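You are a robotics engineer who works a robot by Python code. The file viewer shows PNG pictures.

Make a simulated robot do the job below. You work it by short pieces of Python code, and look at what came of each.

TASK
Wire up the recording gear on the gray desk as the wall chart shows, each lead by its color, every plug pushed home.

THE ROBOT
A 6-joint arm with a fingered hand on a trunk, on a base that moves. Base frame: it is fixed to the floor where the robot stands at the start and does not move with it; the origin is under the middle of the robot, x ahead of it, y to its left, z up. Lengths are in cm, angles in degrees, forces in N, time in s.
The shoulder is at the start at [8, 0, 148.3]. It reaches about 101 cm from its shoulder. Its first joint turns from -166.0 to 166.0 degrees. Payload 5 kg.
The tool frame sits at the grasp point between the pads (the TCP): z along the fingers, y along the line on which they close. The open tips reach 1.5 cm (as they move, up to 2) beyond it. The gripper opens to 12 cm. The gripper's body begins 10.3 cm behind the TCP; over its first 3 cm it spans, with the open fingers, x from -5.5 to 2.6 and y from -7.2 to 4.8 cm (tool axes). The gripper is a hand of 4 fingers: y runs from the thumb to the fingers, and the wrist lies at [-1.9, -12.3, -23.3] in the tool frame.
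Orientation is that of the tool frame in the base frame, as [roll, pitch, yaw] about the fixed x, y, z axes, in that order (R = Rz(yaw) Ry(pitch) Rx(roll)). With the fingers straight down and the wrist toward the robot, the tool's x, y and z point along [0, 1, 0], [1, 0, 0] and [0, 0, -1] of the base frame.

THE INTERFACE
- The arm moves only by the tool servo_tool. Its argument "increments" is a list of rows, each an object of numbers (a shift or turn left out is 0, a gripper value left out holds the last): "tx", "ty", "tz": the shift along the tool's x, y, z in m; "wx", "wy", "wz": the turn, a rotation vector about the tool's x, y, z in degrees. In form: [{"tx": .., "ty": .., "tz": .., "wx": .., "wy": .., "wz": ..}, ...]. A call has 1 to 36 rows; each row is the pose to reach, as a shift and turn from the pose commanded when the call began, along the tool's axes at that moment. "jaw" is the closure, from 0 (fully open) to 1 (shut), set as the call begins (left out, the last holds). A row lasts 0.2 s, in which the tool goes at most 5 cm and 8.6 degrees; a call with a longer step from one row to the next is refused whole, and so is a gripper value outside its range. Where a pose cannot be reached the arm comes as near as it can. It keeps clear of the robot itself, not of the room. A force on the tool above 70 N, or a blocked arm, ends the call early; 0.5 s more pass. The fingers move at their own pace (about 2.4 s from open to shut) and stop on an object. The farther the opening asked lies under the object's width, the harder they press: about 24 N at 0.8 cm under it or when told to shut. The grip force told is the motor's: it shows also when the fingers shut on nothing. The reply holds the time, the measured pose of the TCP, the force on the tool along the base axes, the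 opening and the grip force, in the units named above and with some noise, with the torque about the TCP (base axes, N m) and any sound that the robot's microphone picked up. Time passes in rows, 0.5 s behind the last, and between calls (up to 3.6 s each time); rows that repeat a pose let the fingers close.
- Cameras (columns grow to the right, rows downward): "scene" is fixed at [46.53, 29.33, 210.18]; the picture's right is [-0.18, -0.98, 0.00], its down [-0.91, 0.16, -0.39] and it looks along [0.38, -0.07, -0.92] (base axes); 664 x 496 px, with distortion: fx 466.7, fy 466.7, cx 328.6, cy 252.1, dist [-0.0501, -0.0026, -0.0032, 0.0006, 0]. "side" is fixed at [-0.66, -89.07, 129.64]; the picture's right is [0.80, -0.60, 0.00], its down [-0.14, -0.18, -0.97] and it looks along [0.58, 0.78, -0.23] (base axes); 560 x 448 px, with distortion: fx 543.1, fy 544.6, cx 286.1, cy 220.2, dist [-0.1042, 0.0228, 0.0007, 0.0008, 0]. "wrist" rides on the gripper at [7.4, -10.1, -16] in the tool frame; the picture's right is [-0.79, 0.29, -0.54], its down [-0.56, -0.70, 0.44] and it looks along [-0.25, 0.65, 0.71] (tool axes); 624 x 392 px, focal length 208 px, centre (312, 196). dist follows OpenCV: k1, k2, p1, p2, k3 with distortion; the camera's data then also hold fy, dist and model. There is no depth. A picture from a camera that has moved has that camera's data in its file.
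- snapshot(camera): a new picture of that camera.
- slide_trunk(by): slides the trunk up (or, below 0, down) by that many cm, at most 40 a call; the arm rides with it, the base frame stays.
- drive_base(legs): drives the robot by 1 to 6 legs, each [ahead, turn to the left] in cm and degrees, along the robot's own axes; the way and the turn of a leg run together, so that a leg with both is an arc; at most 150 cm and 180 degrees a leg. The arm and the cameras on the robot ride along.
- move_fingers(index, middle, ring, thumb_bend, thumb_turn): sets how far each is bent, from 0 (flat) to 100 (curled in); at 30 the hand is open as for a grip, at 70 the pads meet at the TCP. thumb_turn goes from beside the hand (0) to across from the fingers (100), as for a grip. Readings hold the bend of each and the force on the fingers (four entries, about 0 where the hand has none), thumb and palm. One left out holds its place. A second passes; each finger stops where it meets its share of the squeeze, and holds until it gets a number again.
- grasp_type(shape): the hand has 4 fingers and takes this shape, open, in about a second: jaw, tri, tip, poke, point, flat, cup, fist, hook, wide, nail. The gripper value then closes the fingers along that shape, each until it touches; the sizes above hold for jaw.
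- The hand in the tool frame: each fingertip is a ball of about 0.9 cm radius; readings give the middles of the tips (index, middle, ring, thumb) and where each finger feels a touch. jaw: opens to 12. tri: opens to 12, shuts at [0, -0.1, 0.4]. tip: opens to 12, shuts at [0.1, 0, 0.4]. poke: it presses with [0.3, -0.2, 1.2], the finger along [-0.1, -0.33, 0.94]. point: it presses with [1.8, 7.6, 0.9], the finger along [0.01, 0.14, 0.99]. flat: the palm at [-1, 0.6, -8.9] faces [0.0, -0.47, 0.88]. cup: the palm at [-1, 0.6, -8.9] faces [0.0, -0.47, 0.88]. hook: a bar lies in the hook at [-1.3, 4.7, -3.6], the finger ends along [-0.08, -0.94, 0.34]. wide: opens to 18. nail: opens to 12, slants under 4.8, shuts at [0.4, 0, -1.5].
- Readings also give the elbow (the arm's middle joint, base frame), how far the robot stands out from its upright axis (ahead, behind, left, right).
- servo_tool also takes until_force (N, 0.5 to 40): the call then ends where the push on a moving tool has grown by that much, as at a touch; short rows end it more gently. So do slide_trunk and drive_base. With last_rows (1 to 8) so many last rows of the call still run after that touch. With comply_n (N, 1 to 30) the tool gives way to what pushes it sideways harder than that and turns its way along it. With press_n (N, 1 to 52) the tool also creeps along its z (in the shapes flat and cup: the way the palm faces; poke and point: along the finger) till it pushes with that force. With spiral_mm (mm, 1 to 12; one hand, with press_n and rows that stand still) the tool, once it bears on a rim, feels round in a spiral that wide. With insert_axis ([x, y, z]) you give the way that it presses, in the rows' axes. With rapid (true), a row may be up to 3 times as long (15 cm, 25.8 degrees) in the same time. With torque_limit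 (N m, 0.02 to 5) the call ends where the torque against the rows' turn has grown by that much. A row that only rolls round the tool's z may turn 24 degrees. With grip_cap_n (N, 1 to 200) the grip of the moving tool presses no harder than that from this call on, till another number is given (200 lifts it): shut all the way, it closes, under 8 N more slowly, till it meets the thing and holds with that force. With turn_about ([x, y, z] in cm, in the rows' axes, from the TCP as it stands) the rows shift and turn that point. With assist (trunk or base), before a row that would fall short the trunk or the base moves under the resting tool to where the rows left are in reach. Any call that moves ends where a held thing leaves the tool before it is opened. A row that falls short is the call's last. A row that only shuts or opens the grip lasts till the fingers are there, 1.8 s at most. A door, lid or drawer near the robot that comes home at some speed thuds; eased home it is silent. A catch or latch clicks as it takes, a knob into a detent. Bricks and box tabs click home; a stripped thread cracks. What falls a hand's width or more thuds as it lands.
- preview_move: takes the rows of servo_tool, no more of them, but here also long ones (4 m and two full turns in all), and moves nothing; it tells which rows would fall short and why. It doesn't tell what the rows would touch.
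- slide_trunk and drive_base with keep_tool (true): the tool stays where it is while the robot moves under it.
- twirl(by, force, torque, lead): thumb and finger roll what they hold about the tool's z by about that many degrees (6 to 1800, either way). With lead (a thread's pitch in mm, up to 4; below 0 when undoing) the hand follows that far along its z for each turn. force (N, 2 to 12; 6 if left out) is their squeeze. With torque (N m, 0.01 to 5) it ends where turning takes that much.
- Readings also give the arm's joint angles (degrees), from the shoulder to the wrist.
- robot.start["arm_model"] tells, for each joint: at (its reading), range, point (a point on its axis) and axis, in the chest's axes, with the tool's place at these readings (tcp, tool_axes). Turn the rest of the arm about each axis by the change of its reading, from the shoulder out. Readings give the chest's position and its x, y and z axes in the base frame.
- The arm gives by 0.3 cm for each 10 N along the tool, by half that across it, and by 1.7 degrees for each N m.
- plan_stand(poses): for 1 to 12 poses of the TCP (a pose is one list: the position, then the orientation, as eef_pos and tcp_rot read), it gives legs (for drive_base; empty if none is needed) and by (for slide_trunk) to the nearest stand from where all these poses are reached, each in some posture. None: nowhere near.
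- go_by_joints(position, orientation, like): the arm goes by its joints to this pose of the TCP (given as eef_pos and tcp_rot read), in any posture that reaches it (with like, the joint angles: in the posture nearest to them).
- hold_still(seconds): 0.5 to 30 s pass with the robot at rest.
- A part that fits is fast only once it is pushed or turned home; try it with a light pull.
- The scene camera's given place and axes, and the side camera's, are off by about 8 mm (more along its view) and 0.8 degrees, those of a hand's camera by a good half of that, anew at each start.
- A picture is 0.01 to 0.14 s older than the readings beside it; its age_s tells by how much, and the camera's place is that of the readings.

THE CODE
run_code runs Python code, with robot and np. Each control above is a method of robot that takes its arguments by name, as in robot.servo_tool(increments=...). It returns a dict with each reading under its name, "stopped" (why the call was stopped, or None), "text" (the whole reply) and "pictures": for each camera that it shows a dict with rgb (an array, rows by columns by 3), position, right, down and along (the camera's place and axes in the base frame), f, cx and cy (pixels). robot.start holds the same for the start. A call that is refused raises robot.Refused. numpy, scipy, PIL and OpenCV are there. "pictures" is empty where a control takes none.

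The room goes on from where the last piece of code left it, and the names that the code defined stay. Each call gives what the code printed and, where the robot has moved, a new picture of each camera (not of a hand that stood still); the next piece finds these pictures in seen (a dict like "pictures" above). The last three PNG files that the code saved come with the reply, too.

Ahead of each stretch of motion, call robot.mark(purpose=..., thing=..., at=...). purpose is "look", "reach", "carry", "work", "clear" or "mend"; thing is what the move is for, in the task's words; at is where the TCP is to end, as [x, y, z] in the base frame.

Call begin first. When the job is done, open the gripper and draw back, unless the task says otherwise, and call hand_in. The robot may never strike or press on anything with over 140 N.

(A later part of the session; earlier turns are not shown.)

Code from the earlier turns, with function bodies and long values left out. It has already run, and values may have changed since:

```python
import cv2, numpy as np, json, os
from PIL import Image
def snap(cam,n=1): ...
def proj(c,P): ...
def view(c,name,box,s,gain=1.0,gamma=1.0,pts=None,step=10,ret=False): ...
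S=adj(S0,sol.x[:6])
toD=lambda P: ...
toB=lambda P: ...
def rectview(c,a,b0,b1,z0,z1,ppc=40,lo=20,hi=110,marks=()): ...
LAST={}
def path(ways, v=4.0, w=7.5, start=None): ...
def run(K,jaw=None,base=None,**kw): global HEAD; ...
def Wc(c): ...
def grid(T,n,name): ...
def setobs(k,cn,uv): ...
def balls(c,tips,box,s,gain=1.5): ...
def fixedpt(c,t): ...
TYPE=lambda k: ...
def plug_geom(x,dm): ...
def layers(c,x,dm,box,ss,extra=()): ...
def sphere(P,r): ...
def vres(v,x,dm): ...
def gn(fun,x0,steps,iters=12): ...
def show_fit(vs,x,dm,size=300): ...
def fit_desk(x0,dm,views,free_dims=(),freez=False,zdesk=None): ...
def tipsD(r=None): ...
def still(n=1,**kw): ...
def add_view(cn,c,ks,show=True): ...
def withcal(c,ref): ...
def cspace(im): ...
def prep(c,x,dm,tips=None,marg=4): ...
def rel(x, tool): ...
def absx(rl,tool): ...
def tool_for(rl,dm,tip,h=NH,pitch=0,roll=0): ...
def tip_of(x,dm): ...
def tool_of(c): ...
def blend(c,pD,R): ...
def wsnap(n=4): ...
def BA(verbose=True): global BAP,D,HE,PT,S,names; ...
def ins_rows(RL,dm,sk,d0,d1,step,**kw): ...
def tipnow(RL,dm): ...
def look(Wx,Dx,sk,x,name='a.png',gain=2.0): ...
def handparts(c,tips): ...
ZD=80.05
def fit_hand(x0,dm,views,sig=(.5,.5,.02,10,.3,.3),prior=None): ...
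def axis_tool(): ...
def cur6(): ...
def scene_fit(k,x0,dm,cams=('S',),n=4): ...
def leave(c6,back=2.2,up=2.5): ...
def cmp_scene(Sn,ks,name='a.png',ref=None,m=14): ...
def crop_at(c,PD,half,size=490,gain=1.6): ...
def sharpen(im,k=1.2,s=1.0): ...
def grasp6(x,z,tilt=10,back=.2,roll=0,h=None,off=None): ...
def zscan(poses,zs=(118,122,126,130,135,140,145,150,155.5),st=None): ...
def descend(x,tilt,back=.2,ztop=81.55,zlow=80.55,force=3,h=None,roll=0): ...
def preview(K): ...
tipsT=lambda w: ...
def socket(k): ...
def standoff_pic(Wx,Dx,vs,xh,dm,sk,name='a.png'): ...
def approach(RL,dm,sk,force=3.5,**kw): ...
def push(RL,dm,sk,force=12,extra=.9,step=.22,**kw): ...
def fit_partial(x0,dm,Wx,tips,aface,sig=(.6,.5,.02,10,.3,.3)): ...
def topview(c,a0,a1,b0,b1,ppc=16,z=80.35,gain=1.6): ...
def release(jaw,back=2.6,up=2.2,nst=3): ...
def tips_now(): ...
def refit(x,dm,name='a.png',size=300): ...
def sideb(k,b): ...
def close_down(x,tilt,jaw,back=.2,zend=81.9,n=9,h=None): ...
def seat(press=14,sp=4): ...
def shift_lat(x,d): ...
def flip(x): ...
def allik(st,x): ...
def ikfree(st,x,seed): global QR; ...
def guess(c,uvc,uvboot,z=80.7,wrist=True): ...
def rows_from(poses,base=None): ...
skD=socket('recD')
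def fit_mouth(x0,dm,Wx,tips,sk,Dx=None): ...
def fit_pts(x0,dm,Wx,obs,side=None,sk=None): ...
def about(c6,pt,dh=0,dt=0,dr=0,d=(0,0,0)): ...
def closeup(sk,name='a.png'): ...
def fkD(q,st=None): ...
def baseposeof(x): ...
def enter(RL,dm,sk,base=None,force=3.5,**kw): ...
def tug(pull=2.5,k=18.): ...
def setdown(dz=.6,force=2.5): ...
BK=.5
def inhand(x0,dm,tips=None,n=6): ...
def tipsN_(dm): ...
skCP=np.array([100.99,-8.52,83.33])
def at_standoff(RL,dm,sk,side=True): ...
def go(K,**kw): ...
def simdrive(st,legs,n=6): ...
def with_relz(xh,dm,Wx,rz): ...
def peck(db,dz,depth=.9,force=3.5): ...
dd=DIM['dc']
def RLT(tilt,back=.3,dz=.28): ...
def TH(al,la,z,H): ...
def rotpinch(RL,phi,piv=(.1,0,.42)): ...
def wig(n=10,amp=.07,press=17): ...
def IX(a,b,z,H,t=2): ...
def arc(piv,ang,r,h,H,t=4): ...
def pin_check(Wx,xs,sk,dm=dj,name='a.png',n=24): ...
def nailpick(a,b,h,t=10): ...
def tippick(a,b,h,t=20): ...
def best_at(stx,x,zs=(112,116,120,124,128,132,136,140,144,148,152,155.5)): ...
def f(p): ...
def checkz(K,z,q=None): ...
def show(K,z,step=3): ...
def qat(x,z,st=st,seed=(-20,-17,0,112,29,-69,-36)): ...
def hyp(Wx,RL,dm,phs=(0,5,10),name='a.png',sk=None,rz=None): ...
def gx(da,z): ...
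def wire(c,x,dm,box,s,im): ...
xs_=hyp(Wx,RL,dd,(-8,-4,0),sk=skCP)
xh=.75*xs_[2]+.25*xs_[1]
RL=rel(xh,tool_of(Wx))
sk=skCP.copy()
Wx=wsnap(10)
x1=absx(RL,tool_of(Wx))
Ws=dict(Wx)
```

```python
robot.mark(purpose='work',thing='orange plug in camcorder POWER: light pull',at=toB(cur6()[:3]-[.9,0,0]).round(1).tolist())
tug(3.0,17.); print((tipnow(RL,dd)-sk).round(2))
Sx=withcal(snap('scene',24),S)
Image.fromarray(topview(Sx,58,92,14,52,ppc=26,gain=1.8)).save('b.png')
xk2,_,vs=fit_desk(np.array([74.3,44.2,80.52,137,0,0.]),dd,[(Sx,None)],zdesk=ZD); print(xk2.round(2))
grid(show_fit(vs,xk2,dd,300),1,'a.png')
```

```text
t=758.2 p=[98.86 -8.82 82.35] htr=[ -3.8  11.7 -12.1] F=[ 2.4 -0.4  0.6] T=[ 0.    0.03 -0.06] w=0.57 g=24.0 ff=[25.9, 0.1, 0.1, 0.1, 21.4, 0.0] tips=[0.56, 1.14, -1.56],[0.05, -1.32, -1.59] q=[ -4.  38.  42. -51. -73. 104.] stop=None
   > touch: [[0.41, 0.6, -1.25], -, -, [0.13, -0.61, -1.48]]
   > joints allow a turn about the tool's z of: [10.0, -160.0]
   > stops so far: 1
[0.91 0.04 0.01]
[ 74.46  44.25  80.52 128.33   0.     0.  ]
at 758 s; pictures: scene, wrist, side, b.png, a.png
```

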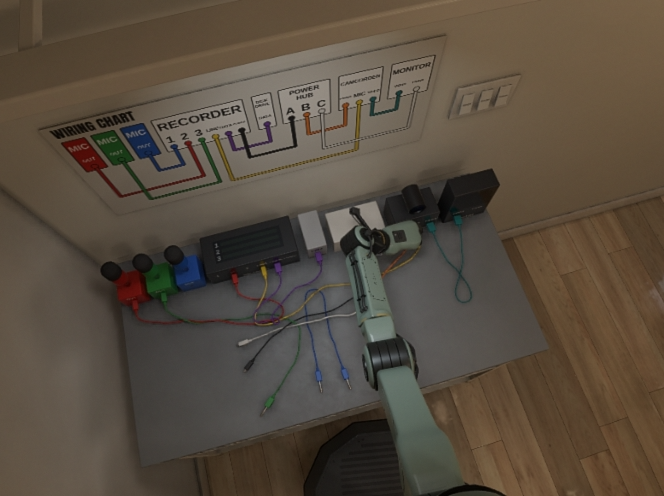

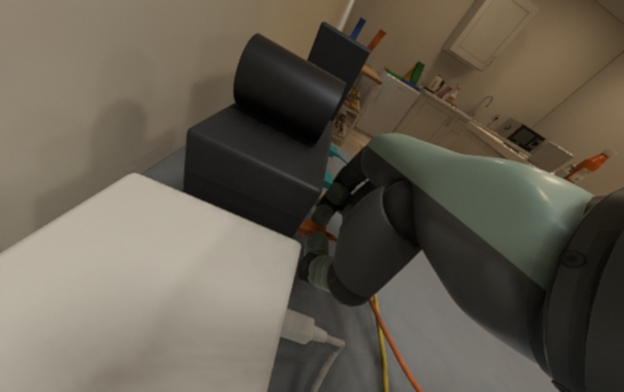

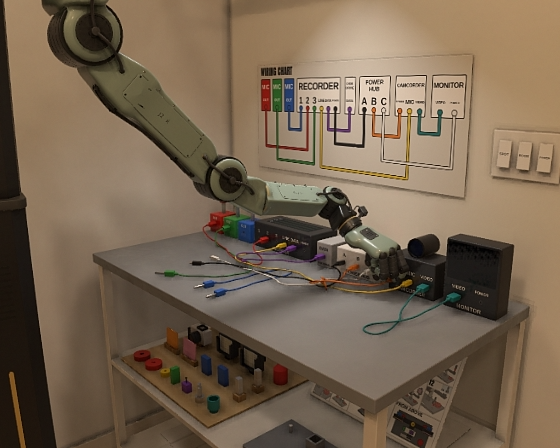

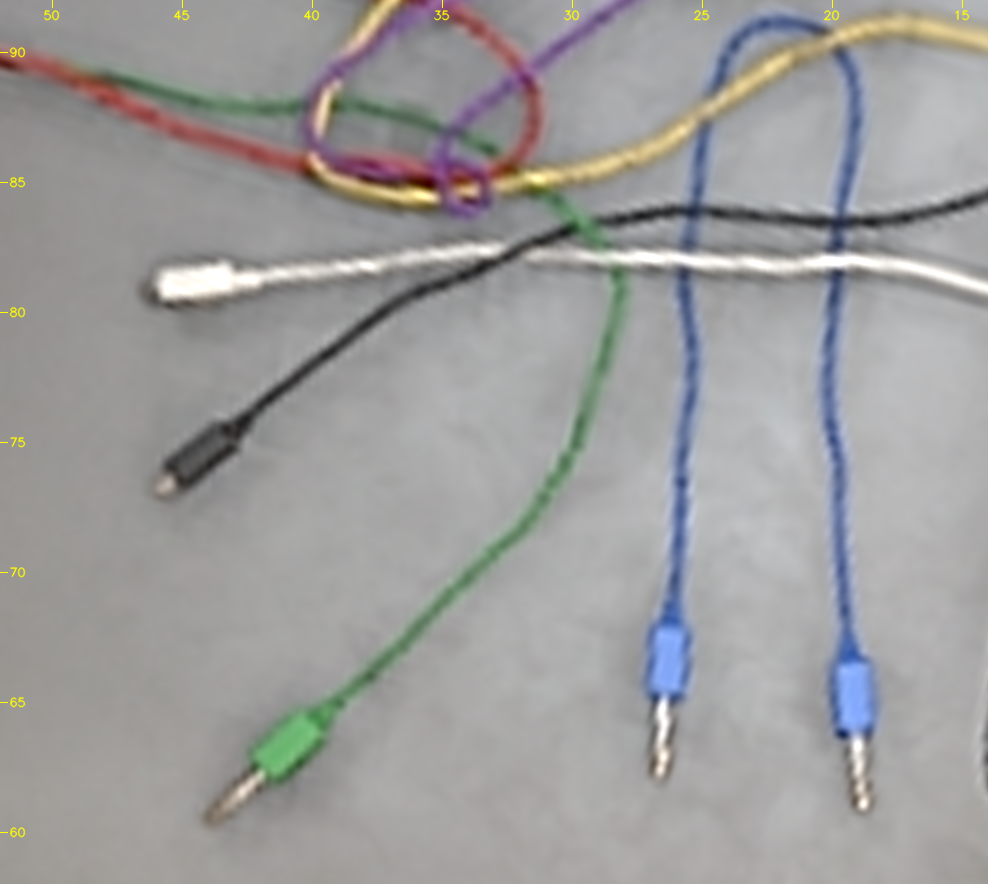

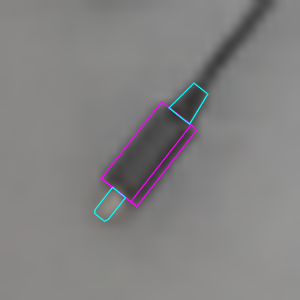

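```python
c6=cur6()
robot.mark(purpose='clear',thing='orange plug in camcorder POWER',at=toB(c6[:3]+[-2,0,2]).round(1).tolist())
hov=grasp6(xk2,82.9,11,back=1.1)
ways=[c6+[-1.5,0,1.3,0,0,0],[94,-6,87.5,4,11,-10],[88,14,90,45,11,-4],[80,35,87,100,11,0],hov]
K=path(ways,v=4.2,w=7.8); show(K,141)
run(np.array([c6+[.12,0,0,0,0,0]]*3),jaw=.80)
robot.mark(purpose='reach',thing='second black plug',at=toB(hov[:3]).round(1).tolist())
go(path(ways,v=4.2,w=7.8))
xk2,Wx=refit(xk2,dd,name='b.png',size=400)
Sx=withcal(snap('scene',16),S); Image.fromarray(topview(Sx,70,104,-36,26,ppc=18)).save('a.png')
```

```text
rows 20 maxerr 0.0 margins [130.  68.  35. 114.  33.  73.] clear 8.1 qend [-34.   3.  99.  19. -68. -12.]
   J2min 2.0 J4 53.0 112.0 J6 -82.0
t=759.2 p=[98.83 -8.84 82.34] htr=[ -3.9  11.6 -12.1] F=[-0.1 -0.4  0.1] T=[-0.02  0.02  0.03] w=2.16 g=0.0 ff=[0.2, 0.1, 0.1, 0.2, 0.1, 0.0] tips=[0.38, 1.88, -1.53],[0.1, -1.99, -1.62] q=[ -4.  38.  42. -51. -73. 104.] stop=None
   > mean force: [0.08, 0.26, 0.56]
   > joints allow a turn about the tool's z of: [10.0, -160.0]
   > stops so far: 1
rows 20 maxerr 0.0 margins [130.  68.  35. 114.  33.  73.] clear 8.1 qend [-34.   3.  98.  19. -68. -12.]
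t=763.8 p=[75.46 43.17 81.29] htr=[ 1.285e+02  1.110e+01 -1.000e-01] F=[-0.4 -0.4  0.4] T=[ 0.    0.01 -0.01] w=2.5 g=0.0 ff=[0.1, 0.0, 0.1, 0.0, 0.1, 0.1] tips=[0.4, 2.06, -1.55],[0.27, -2.17, -1.61] q=[-34.   4.  98.  19. -68. -13.] stop=None
   > joints allow a turn about the tool's z of: [120.0, -160.0]
   > stops so far: 1
refit [ 74.59  44.16  80.52 127.26   0.     0.  ] moved [ 0.12 -0.1  -1.08]
at 764 s; pictures: scene, wrist, side, b.png, a.png
```

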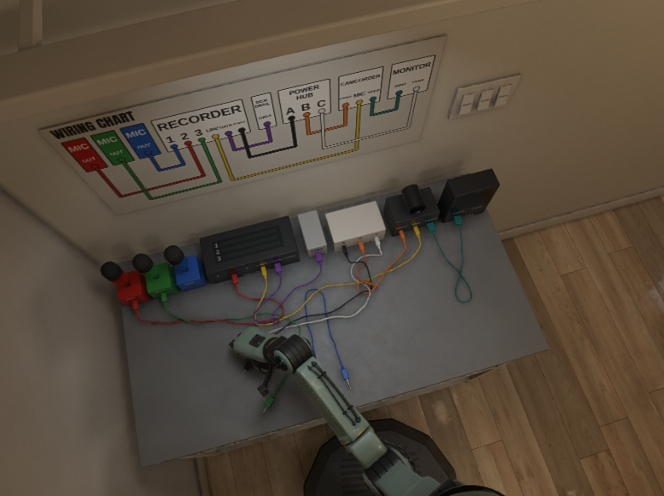

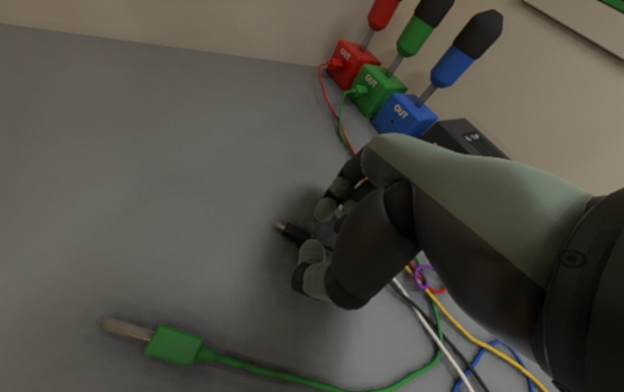

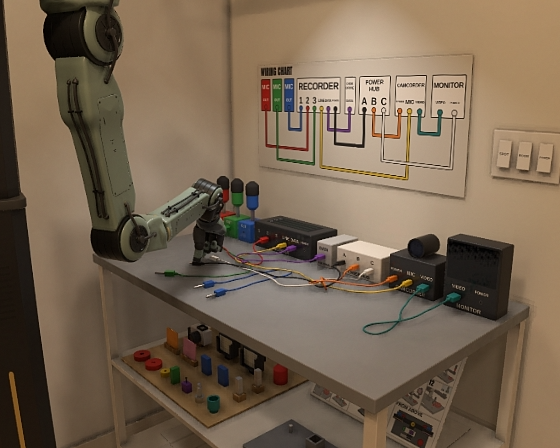

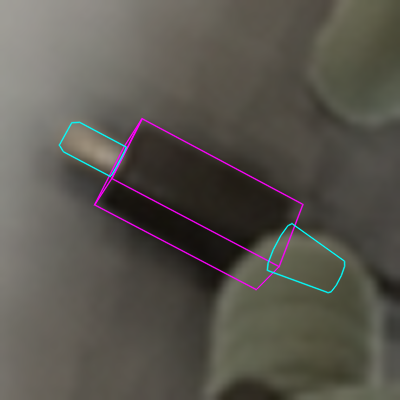

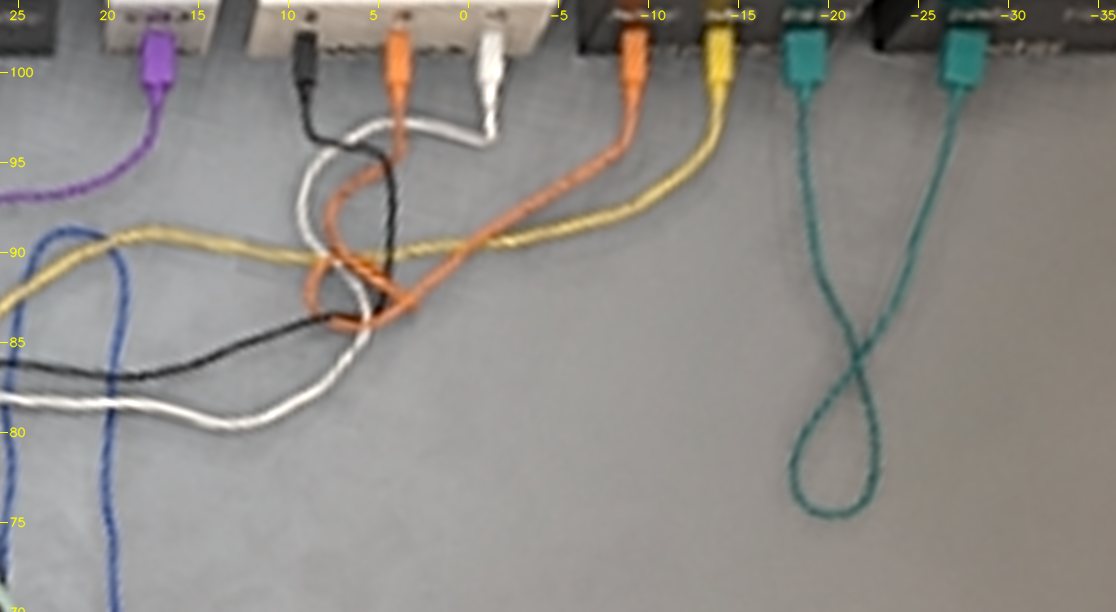

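```python
descend(xk2,11,back=BK,ztop=81.55,zlow=80.55)
still(2,jaw=1.0,press_n=3)
xh,Wx,vs=inhand(xk2,dd); RL=rel(xh,tool_of(Wx)); print(xh.round(2),RL[0].round(2))
grid(show_fit(vs,xh,dd,400),1,'a.png')
skP=socket('recP'); print(skP, skD)
for ro in (8,12,16):
    so=tool_for(RL,dd,skP-[2.5,0,-.07],roll=ro); fin=tool_for(RL,dd,skP+[1.2,0,0],roll=ro); c6=cur6()
    ways=[c6+[0,0,1.3,0,0,0],[77.5,39.5,85.5,112,11,0],[83,32,88.5,70,11,3],[88.5,27,87.5,25,11,8],[92.5,25.6,84.5,4,11,ro],so]
    K=np.vstack([path(ways,v=3.2,w=7),fin]); print(ro,so.round(2)); show(K,141); show(K,144)
```

```text
t=766.6 p=[74.78 43.79 79.34] htr=[127.5  11.1   0. ] F=[ 0.2 -0.   1.1] T=[-0.03  0.    0.02] w=2.5 g=0.0 ff=[0.0, 0.1, 0.0, 0.0, 0.9, 0.1] tips=[0.4, 2.06, -1.55],[0.27, -2.19, -1.7] q=[-35.   3.  96.  18. -64. -11.] stop=stopped in row 11: the force on the tool changed by as much as was asked; the commanded pose now lies on the row's line, as far along as the tool got
   > touch: [-, -, -, [-0.21, -1.36, -0.72]]
   > joints allow a turn about the tool's z of: [130.0, -160.0]
   > stops so far: 1
   > stopped in row 11: the force on the tool changed by as much as was asked; the commanded pose now lies on the row's line, as far along as the tool got
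t=768.5 p=[74.76 43.84 79.33] htr=[ 1.275e+02  1.110e+01 -1.000e-01] F=[-0.7  1.4  3.4] T=[ 0.03 -0.01 -0.02] w=0.56 g=24.2 ff=[22.0, 0.0, 0.0, 0.1, 20.6, 0.0] tips=[0.52, 1.11, -1.39],[0.15, -1.52, -1.72] q=[-35.   3.  96.  18. -64. -11.] stop=None
   > mean force: [-0.01, -0.15, 2.86]
   > touch: [[0.08, 0.34, -1.0], -, -, [0.03, -0.84, -1.18]]
   > joints allow a turn about the tool's z of: [130.0, -160.0]
   > stops so far: 1
[ 74.21  44.07  80.53 131.98   0.     0.  ] [ 0.65 -0.27 -1.04]
[100.84993991  25.56379106  83.33      ] [100.83370107  29.75867798  83.33      ]
8 [95.6  25.48 82.23 -4.26 10.73  7.87]
rows 22 maxerr 0.0 margins [129.  68.  36. 133.  17.  52.] clear 9.2 qend [-29.  44.  38. -31. -86. 120.]
   J2min 2.0 J4 38.0 110.0 J6 -98.0
rows 22 maxerr 0.0 margins [129.  67.  22. 133.  21.  47.] clear 9.2 qend [-29.  49.  24. -31. -78. 125.]
   J2min 1.0 J4 24.0 107.0 J6 -94.0
12 [95.6  25.56 82.23 -4.31 10.41 11.85]
rows 22 maxerr 0.0 margins [129.  68.  37. 135.  16.  54.] clear 9.5 qend [-28.  43.  42. -27. -87. 118.]
   J2min 2.0 J4 42.0 110.0 J6 -99.0
rows 22 maxerr 0.0 margins [129.  67.  30. 136.  21.  50.] clear 9.5 qend [-28.  45.  32. -27. -80. 122.]
   J2min 1.0 J4 32.0 107.0 J6 -94.0
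16 [95.6  25.64 82.23 -4.39 10.08 15.84]
rows 23 maxerr 0.0 margins [129.  68.  37. 135.  16.  56.] clear 9.7 qend [-26.  41.  46. -23. -87. 116.]
   J2min 2.0 J4 46.0 110.0 J6 -99.0
rows 23 maxerr 0.0 margins [129.  67.  35. 136.  21.  53.] clear 9.7 qend [-26.  43.  37. -23. -81. 119.]
   J2min 1.0 J4 37.0 106.0 J6 -94.0
at 769 s; pictures: scene, wrist, side, a.png
```

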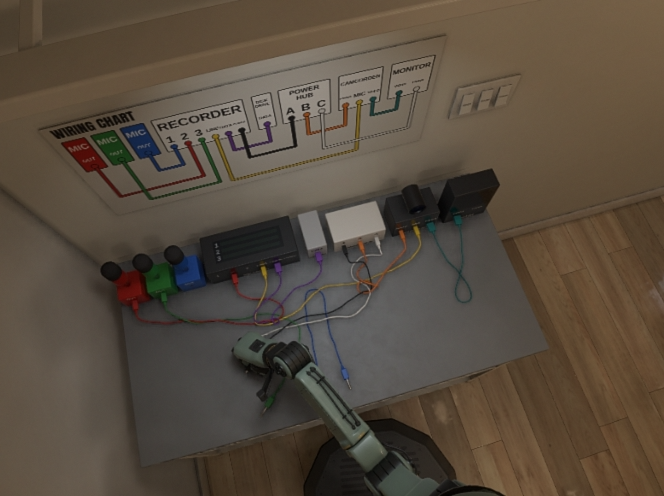

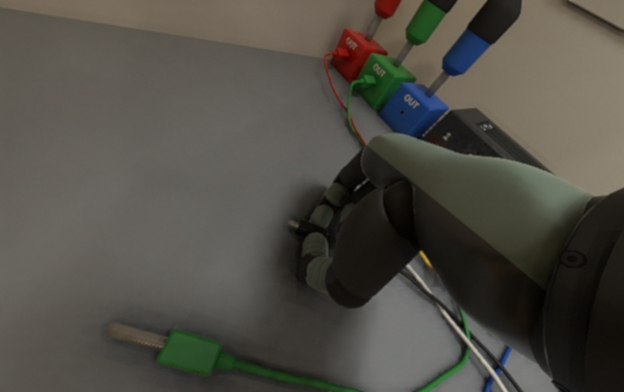

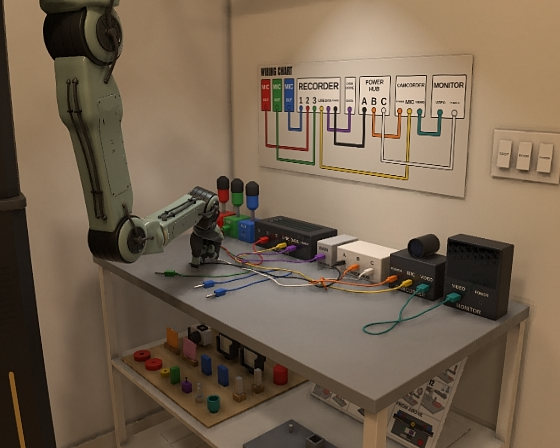

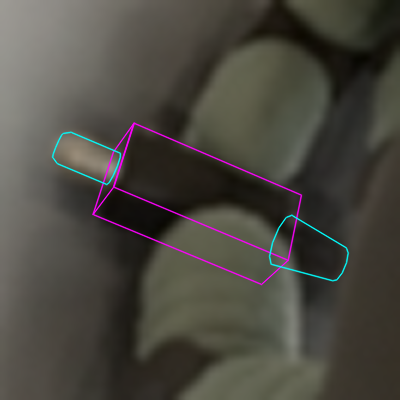

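```python
RO=14; skP=np.array([100.84,25.53,83.33])
so=tool_for(RL,dd,skP-[2.5,0,-.07],roll=RO); c6=cur6()
ways=[c6+[0,0,1.3,0,0,0],[77.5,39.5,85.5,112,11,0],[83,32,88.5,70,11,3],[88.5,27,87.5,25,11,8],[92.5,25.6,84.5,4,11,RO-1],so]
robot.mark(purpose='carry',thing='black plug to recorder POWER',at=toB(so[:3]).round(1).tolist())
go(path(ways,v=3.2,w=7))
Wx=wsnap(10); xs_=hyp(Wx,RL,dd,(-4,0,5),sk=skP)
Image.fromarray(rectview(Wc(Wx),100.84,33,21,80,88,ppc=50,lo=15,hi=80,marks=[(skP[1],skP[2])])).save('b.png')
```

```text
rows 21 maxerr 0.0 margins [129.  68.  37. 135.  17.  57.] clear 11.0 qend [-28.  34.  58. -25. -93. 115.]
t=773.2 p=[95.46 25.33 82.36] htr=[-4.6 10.4 13.6] F=[-0.4 -0.3  0.2] T=[ 0.01 -0.   -0.01] w=0.5 g=10.7 ff=[20.3, 0.0, 0.0, 0.0, 20.4, 0.0] tips=[0.46, 1.03, -1.34],[0.25, -1.56, -1.73] q=[-28.  34.  59. -25. -93. 115.] stop=None
   > touch: [[0.24, 0.49, -1.06], -, -, [0.07, -0.79, -1.19]]
   > joints allow a turn about the tool's z of: [40.0, -210.0]
   > stops so far: 1
-4 [95.81 25.25 83.54 -6.7  -3.92 13.88] tip-sk [-2.75 -0.55  0.05] 1050
0 [ 9.583e+01  2.524e+01  8.353e+01 -5.230e+00  7.000e-02  1.388e+01] tip-sk [-2.72 -0.5   0.21] 1037
5 [95.85 25.24 83.53 -3.28  5.09 13.82] tip-sk [-2.7  -0.43  0.4 ] 1031
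at 773 s; pictures: scene, wrist, side, a.png, b.png
```

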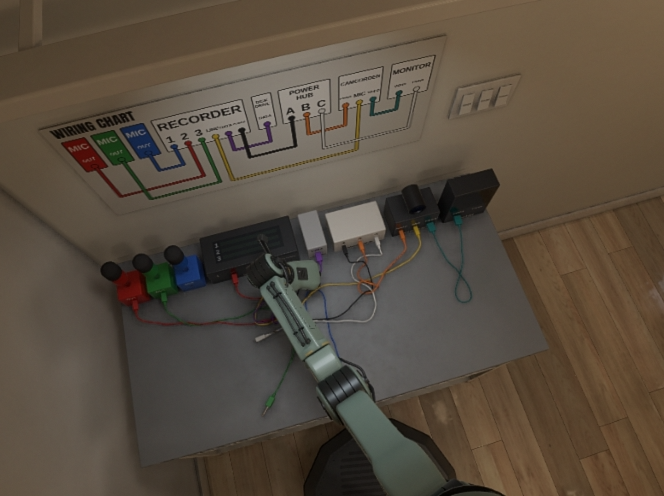

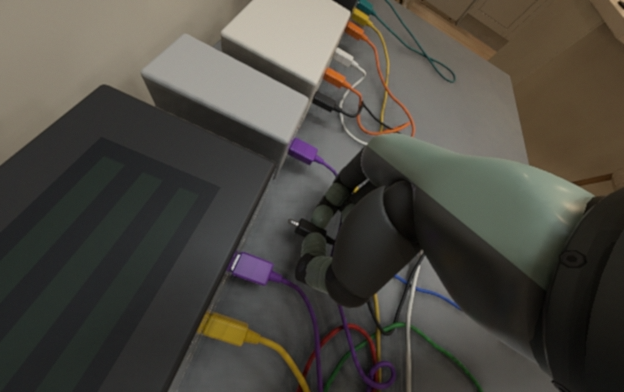

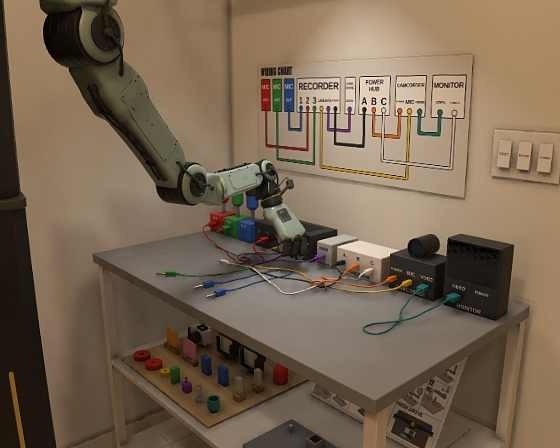

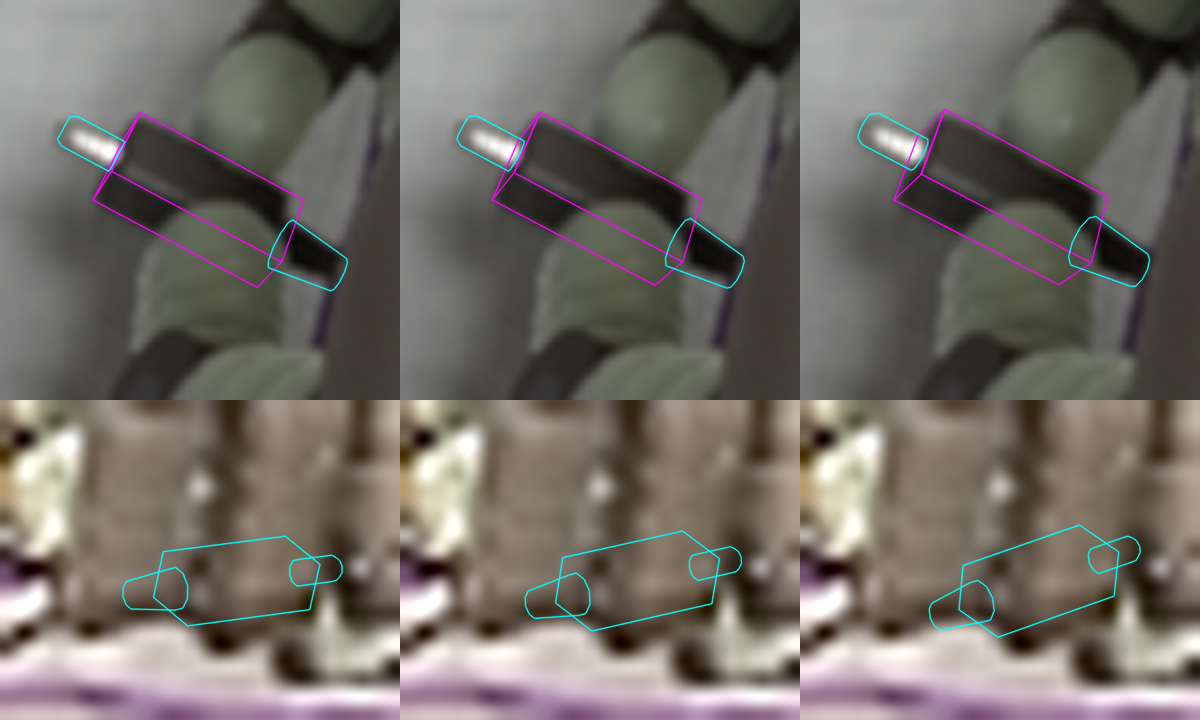

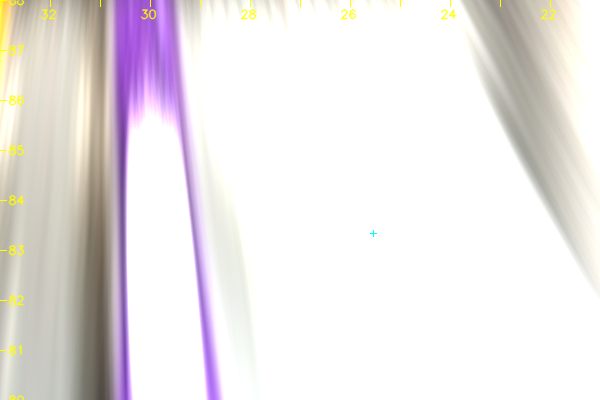

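```python
Ws=dict(Wx); Ws['rgb']=sharpen(Wx['rgb'].astype(np.float32),.7)
i1=view(Ws,'',(280,205,340,255),12,2.2,.7,step=10,ret=True)
i2=view(Ws,'',(190,235,290,355),5,1.6,.8,step=10,ret=True)
Image.fromarray(np.hstack([i1,i2])).save('a.png')
i3=view(Ws,'',(220,240,280,295),14,1.5,.8,step=10,ret=True,pts=[proj(Wc(Wx),toB(skD+[0,d,0.5]))[0] for d in (-.9,.9)]); Image.fromarray(i3).save('b.png')
print(toD(Wc(Wx)['position']).round(2)); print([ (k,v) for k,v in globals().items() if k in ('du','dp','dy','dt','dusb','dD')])
```

```text
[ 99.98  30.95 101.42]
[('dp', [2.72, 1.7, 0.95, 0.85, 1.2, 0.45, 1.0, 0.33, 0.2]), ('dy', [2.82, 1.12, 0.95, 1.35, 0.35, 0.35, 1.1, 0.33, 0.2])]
at 773 s; pictures: a.png, b.png
```

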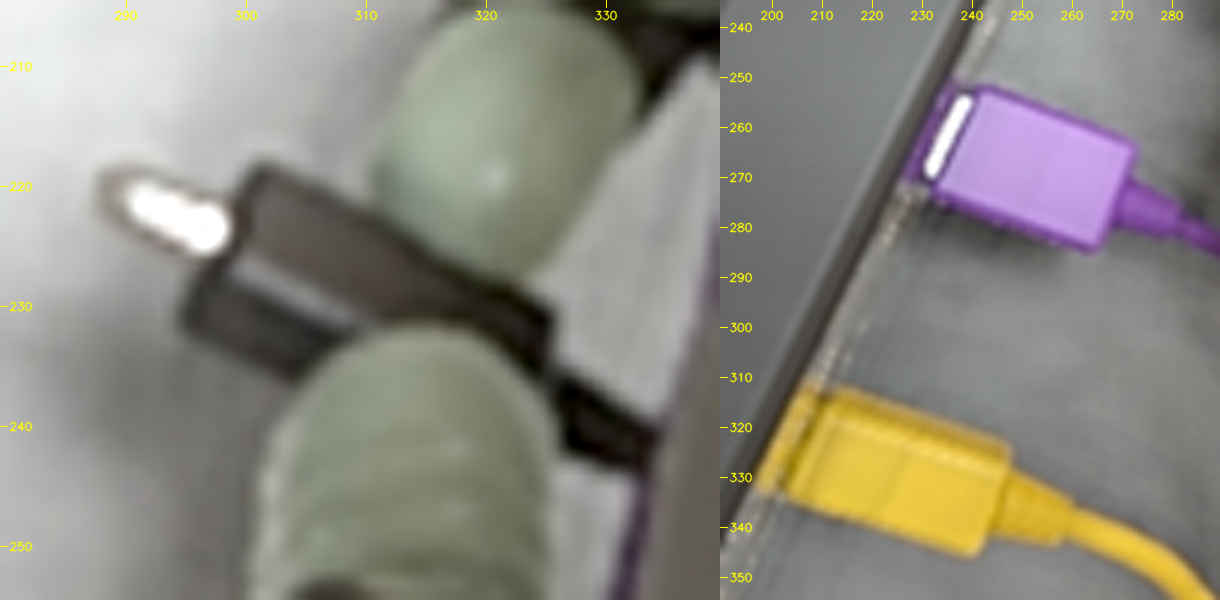

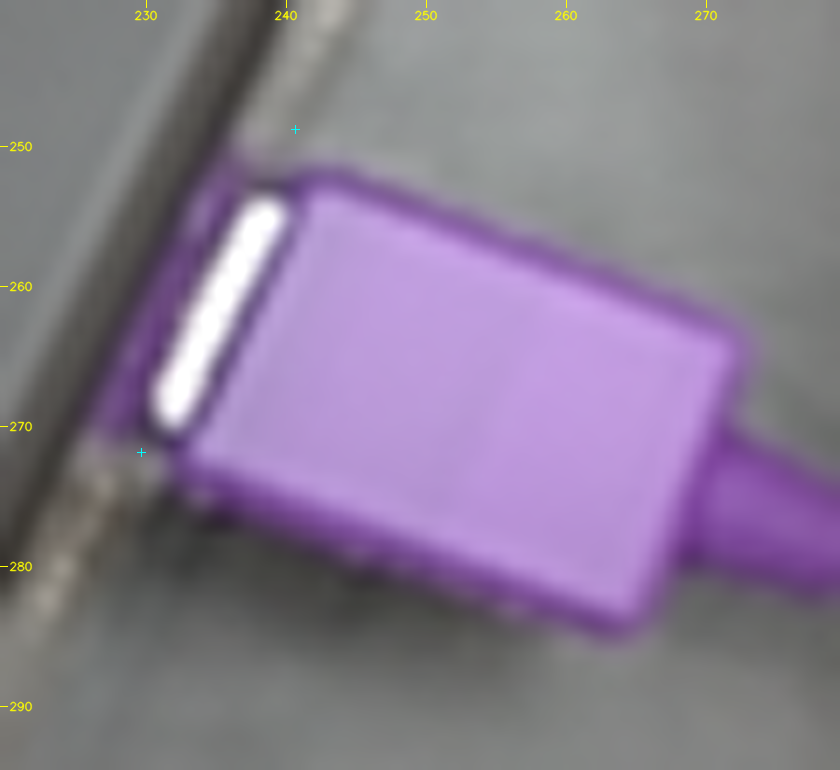

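```python
Wgap=Wx
xh=.6*xs_[1]+.4*xs_[2]; RL=rel(xh,tool_of(Wx)); print(RL[0].round(2)); sk=skP.copy(); sk[2]=83.34
robot.mark(purpose='work',thing='black plug into recorder POWER',at=toB(tool_for(RL,dd,sk+[.9,0,0],roll=RO)[:3]).round(1).tolist())
enter(RL,dd,sk,base=tool_of(Wx),roll=RO)
Wx=wsnap(10); x1=absx(RL,tool_of(Wx)); print(tool_of(Wx)[0].round(2),(tip_of(x1,dd)-sk).round(2))
Ws=dict(Wx); Ws['rgb']=sharpen(Wx['rgb'].astype(np.float32),.7)
view(Ws,'a.png',(250,195,350,305),9,1.8,.8,step=10,pts=[proj(Wc(Wx),toB(sk))[0],proj(Wc(Wx),toB(tip_of(x1,dd)))[0]])
```

```text
[ 0.66 -0.28 -1.03]
rows 15 maxerr 0.0 margins [136.  82.  43. 139.  22.  57.] clear 9.7 qend [-26.  42.  45. -24. -87. 112.]
t=776.1 p=[97.96 25.66 82.1 ] htr=[-0.6  8.  13.7] F=[-2.2 -0.4 -0.4] T=[ 0.02 -0.05 -0.03] w=0.53 g=18.1 ff=[14.0, 0.2, 0.0, 0.0, 13.8, 0.1] tips=[0.73, 0.97, -1.34],[0.25, -1.56, -1.73] q=[-27.  40.  48. -24. -89. 112.] stop=stopped in row 11: the force on the tool changed by as much as was asked; the commanded pose now lies on the row's line, as far along as the tool got
   > touch: [[0.44, 0.41, -1.26], -, -, [0.5, -0.85, -1.34]]
   > joints allow a turn about the tool's z of: [20.0, -180.0]
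   > stops so far: 1
   > stopped in row 11: the force on the tool changed by as much as was asked; the commanded pose now lies on the row's line, as far along as the tool got
tip-sk [-0.07  0.14 -0.1 ]
[97.97 25.65 82.06] [-0.07  0.14 -0.12]
at 776 s; pictures: scene, wrist, side, a.png
```

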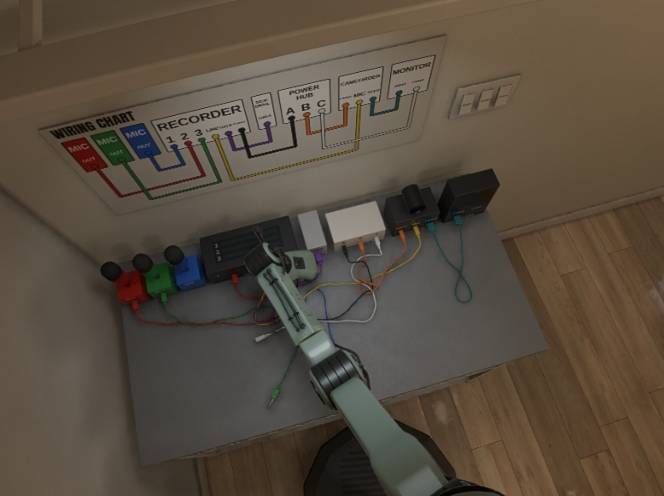

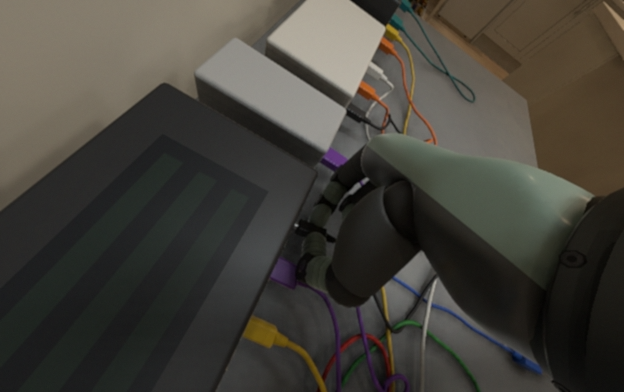

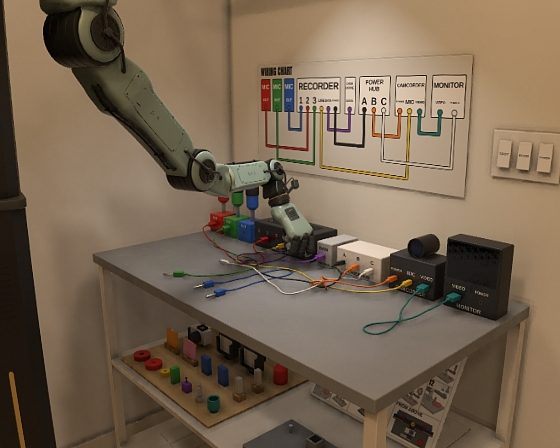

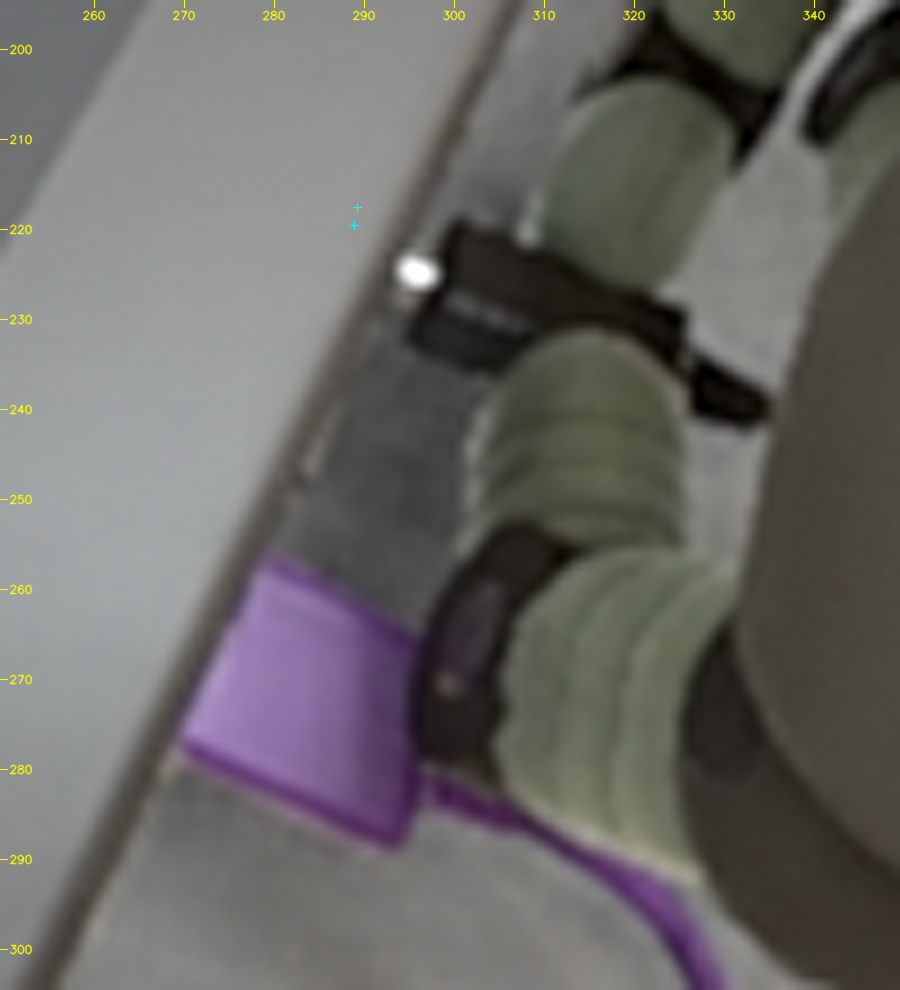

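```python
T_=tool_of(Wx); tips=[[.73,.97,-1.34],0,0,[.25,-1.56,-1.73]]
Ws=dict(Wx); Ws['rgb']=sharpen(Wx['rgb'].astype(np.float32),.7); box=(282,208,340,250); s=12; T=[]; out=[]
for ph in (-3,0,3):
    x0=absx(RL,T_); x0[3]+=8; x0[4]+=ph
    x1,vs,c=fit_hand(x0,dd,[(Wx,tips)],sig=(.3,.3,.02,12,.2,.3)); print(ph,x1.round(2),(tip_of(x1,dd)-sk).round(2),round(c)); out.append(x1)
    T.append(wire(Wc(Wx),x1,dd,np.array(box),s,view(Ws,'',box,s,2.4,.7,ret=True,step=0)))
T.append(view(Ws,'',box,s,2.4,.7,ret=True,step=10))
Image.fromarray(np.vstack([np.hstack(T[:2]),np.hstack(T[2:])])).save('a.png')
```

```text
-3 [98.56 25.66 83.21  4.85 -2.94 13.92] [ 0.01  0.32 -0.25] 1689
0 [9.858e+01 2.566e+01 8.322e+01 5.780e+00 6.000e-02 1.395e+01] [ 0.03  0.36 -0.12] 1648
3 [98.58 25.66 83.22  6.8   3.03 13.92] [ 0.02  0.4  -0.  ] 1618
at 776 s; pictures: a.png
```

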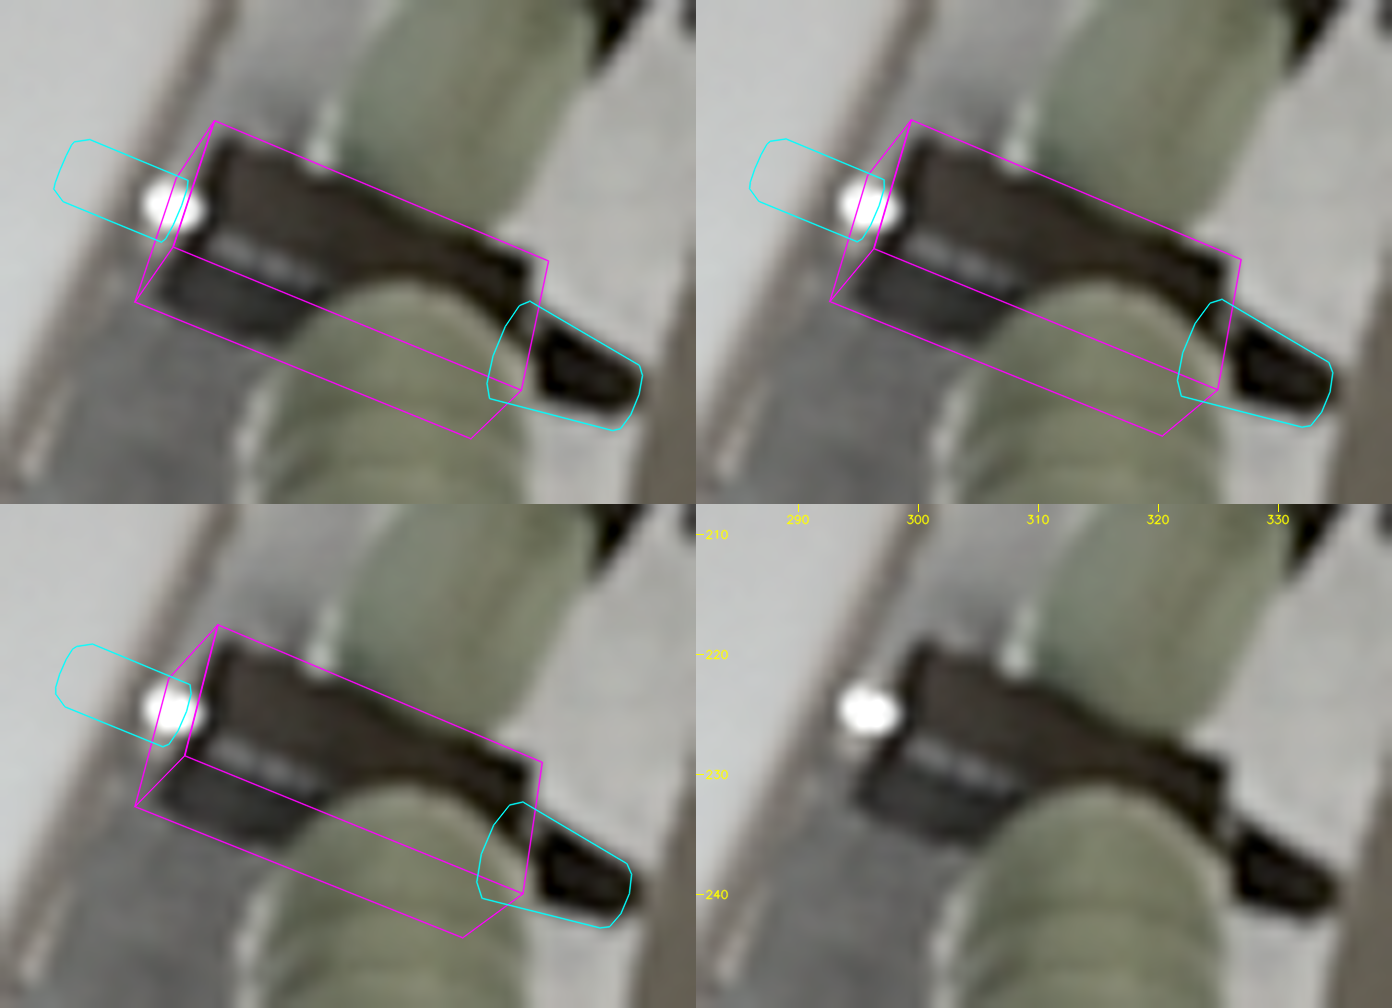

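```python
RL=rel(out[1],T_); c6=cur6()
tg=tool_for(RL,dd,sk+[-.6,0,.03],roll=RO); print(c6.round(2),tg.round(2))
K=np.array([c6+[-.3,0,0,0,0,0],(c6+tg)/2+[-.25,0,0,0,0,0],tg]); run(K,base=T_)
Wx=wsnap(10); T_=tool_of(Wx); tips=[LAST['fingertips'][0],0,0,LAST['fingertips'][3]]
Ws=dict(Wx); Ws['rgb']=sharpen(Wx['rgb'].astype(np.float32),.7); box=(282,208,340,250); s=12; T=[]; out=[]
for ph in (-4,0,4):
    x0=absx(RL,T_); x0[4]+=ph
    x1,vs,c=fit_hand(x0,dd,[(Wx,tips)],sig=(.3,.3,.02,12,.2,.3)); print(ph,x1.round(2),(tip_of(x1,dd)-sk).round(2),round(c)); out.append(x1)
    T.append(wire(Wc(Wx),x1,dd,np.array(box),s,view(Ws,'',box,s,2.4,.7,ret=True,step=0)))
T.append(view(Ws,'',box,s,2.4,.7,ret=True,step=10))
Image.fromarray(np.vstack([np.hstack(T[:2]),np.hstack(T[2:])])).save('a.png')
```

```text
[97.96 25.66 82.1  -0.64  8.03 13.67] [97.33 25.57 82.22 -5.92  8.15 13.8 ]
t=777.2 p=[97.47 25.66 82.16] htr=[-6.   7.8 14. ] F=[ 0.6 -0.6  1. ] T=[0.   0.01 0.01] w=0.56 g=10.7 ff=[9.7, 0.0, 0.0, 0.0, 10.0, 0.0] tips=[0.5, 0.97, -1.55],[0.36, -1.72, -1.7] q=[-27.  40.  48. -24. -91. 117.] stop=None
   > touch: [[0.39, 0.4, -1.48], -, -, [0.32, -0.82, -1.53]]
   > joints allow a turn about the tool's z of: [20.0, -190.0]
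   > stops so far: 1
-4 [97.97 25.59 83.37 -5.45 -4.24 14.22] [-0.59 -0.16 -0.14] 733
0 [97.98 25.59 83.36 -4.01 -0.26 14.19] [-0.57 -0.11  0.01] 710
4 [97.99 25.58 83.37 -2.67  3.71 14.2 ] [-0.56 -0.05  0.18] 710
at 777 s; pictures: scene, wrist, side, a.png
```

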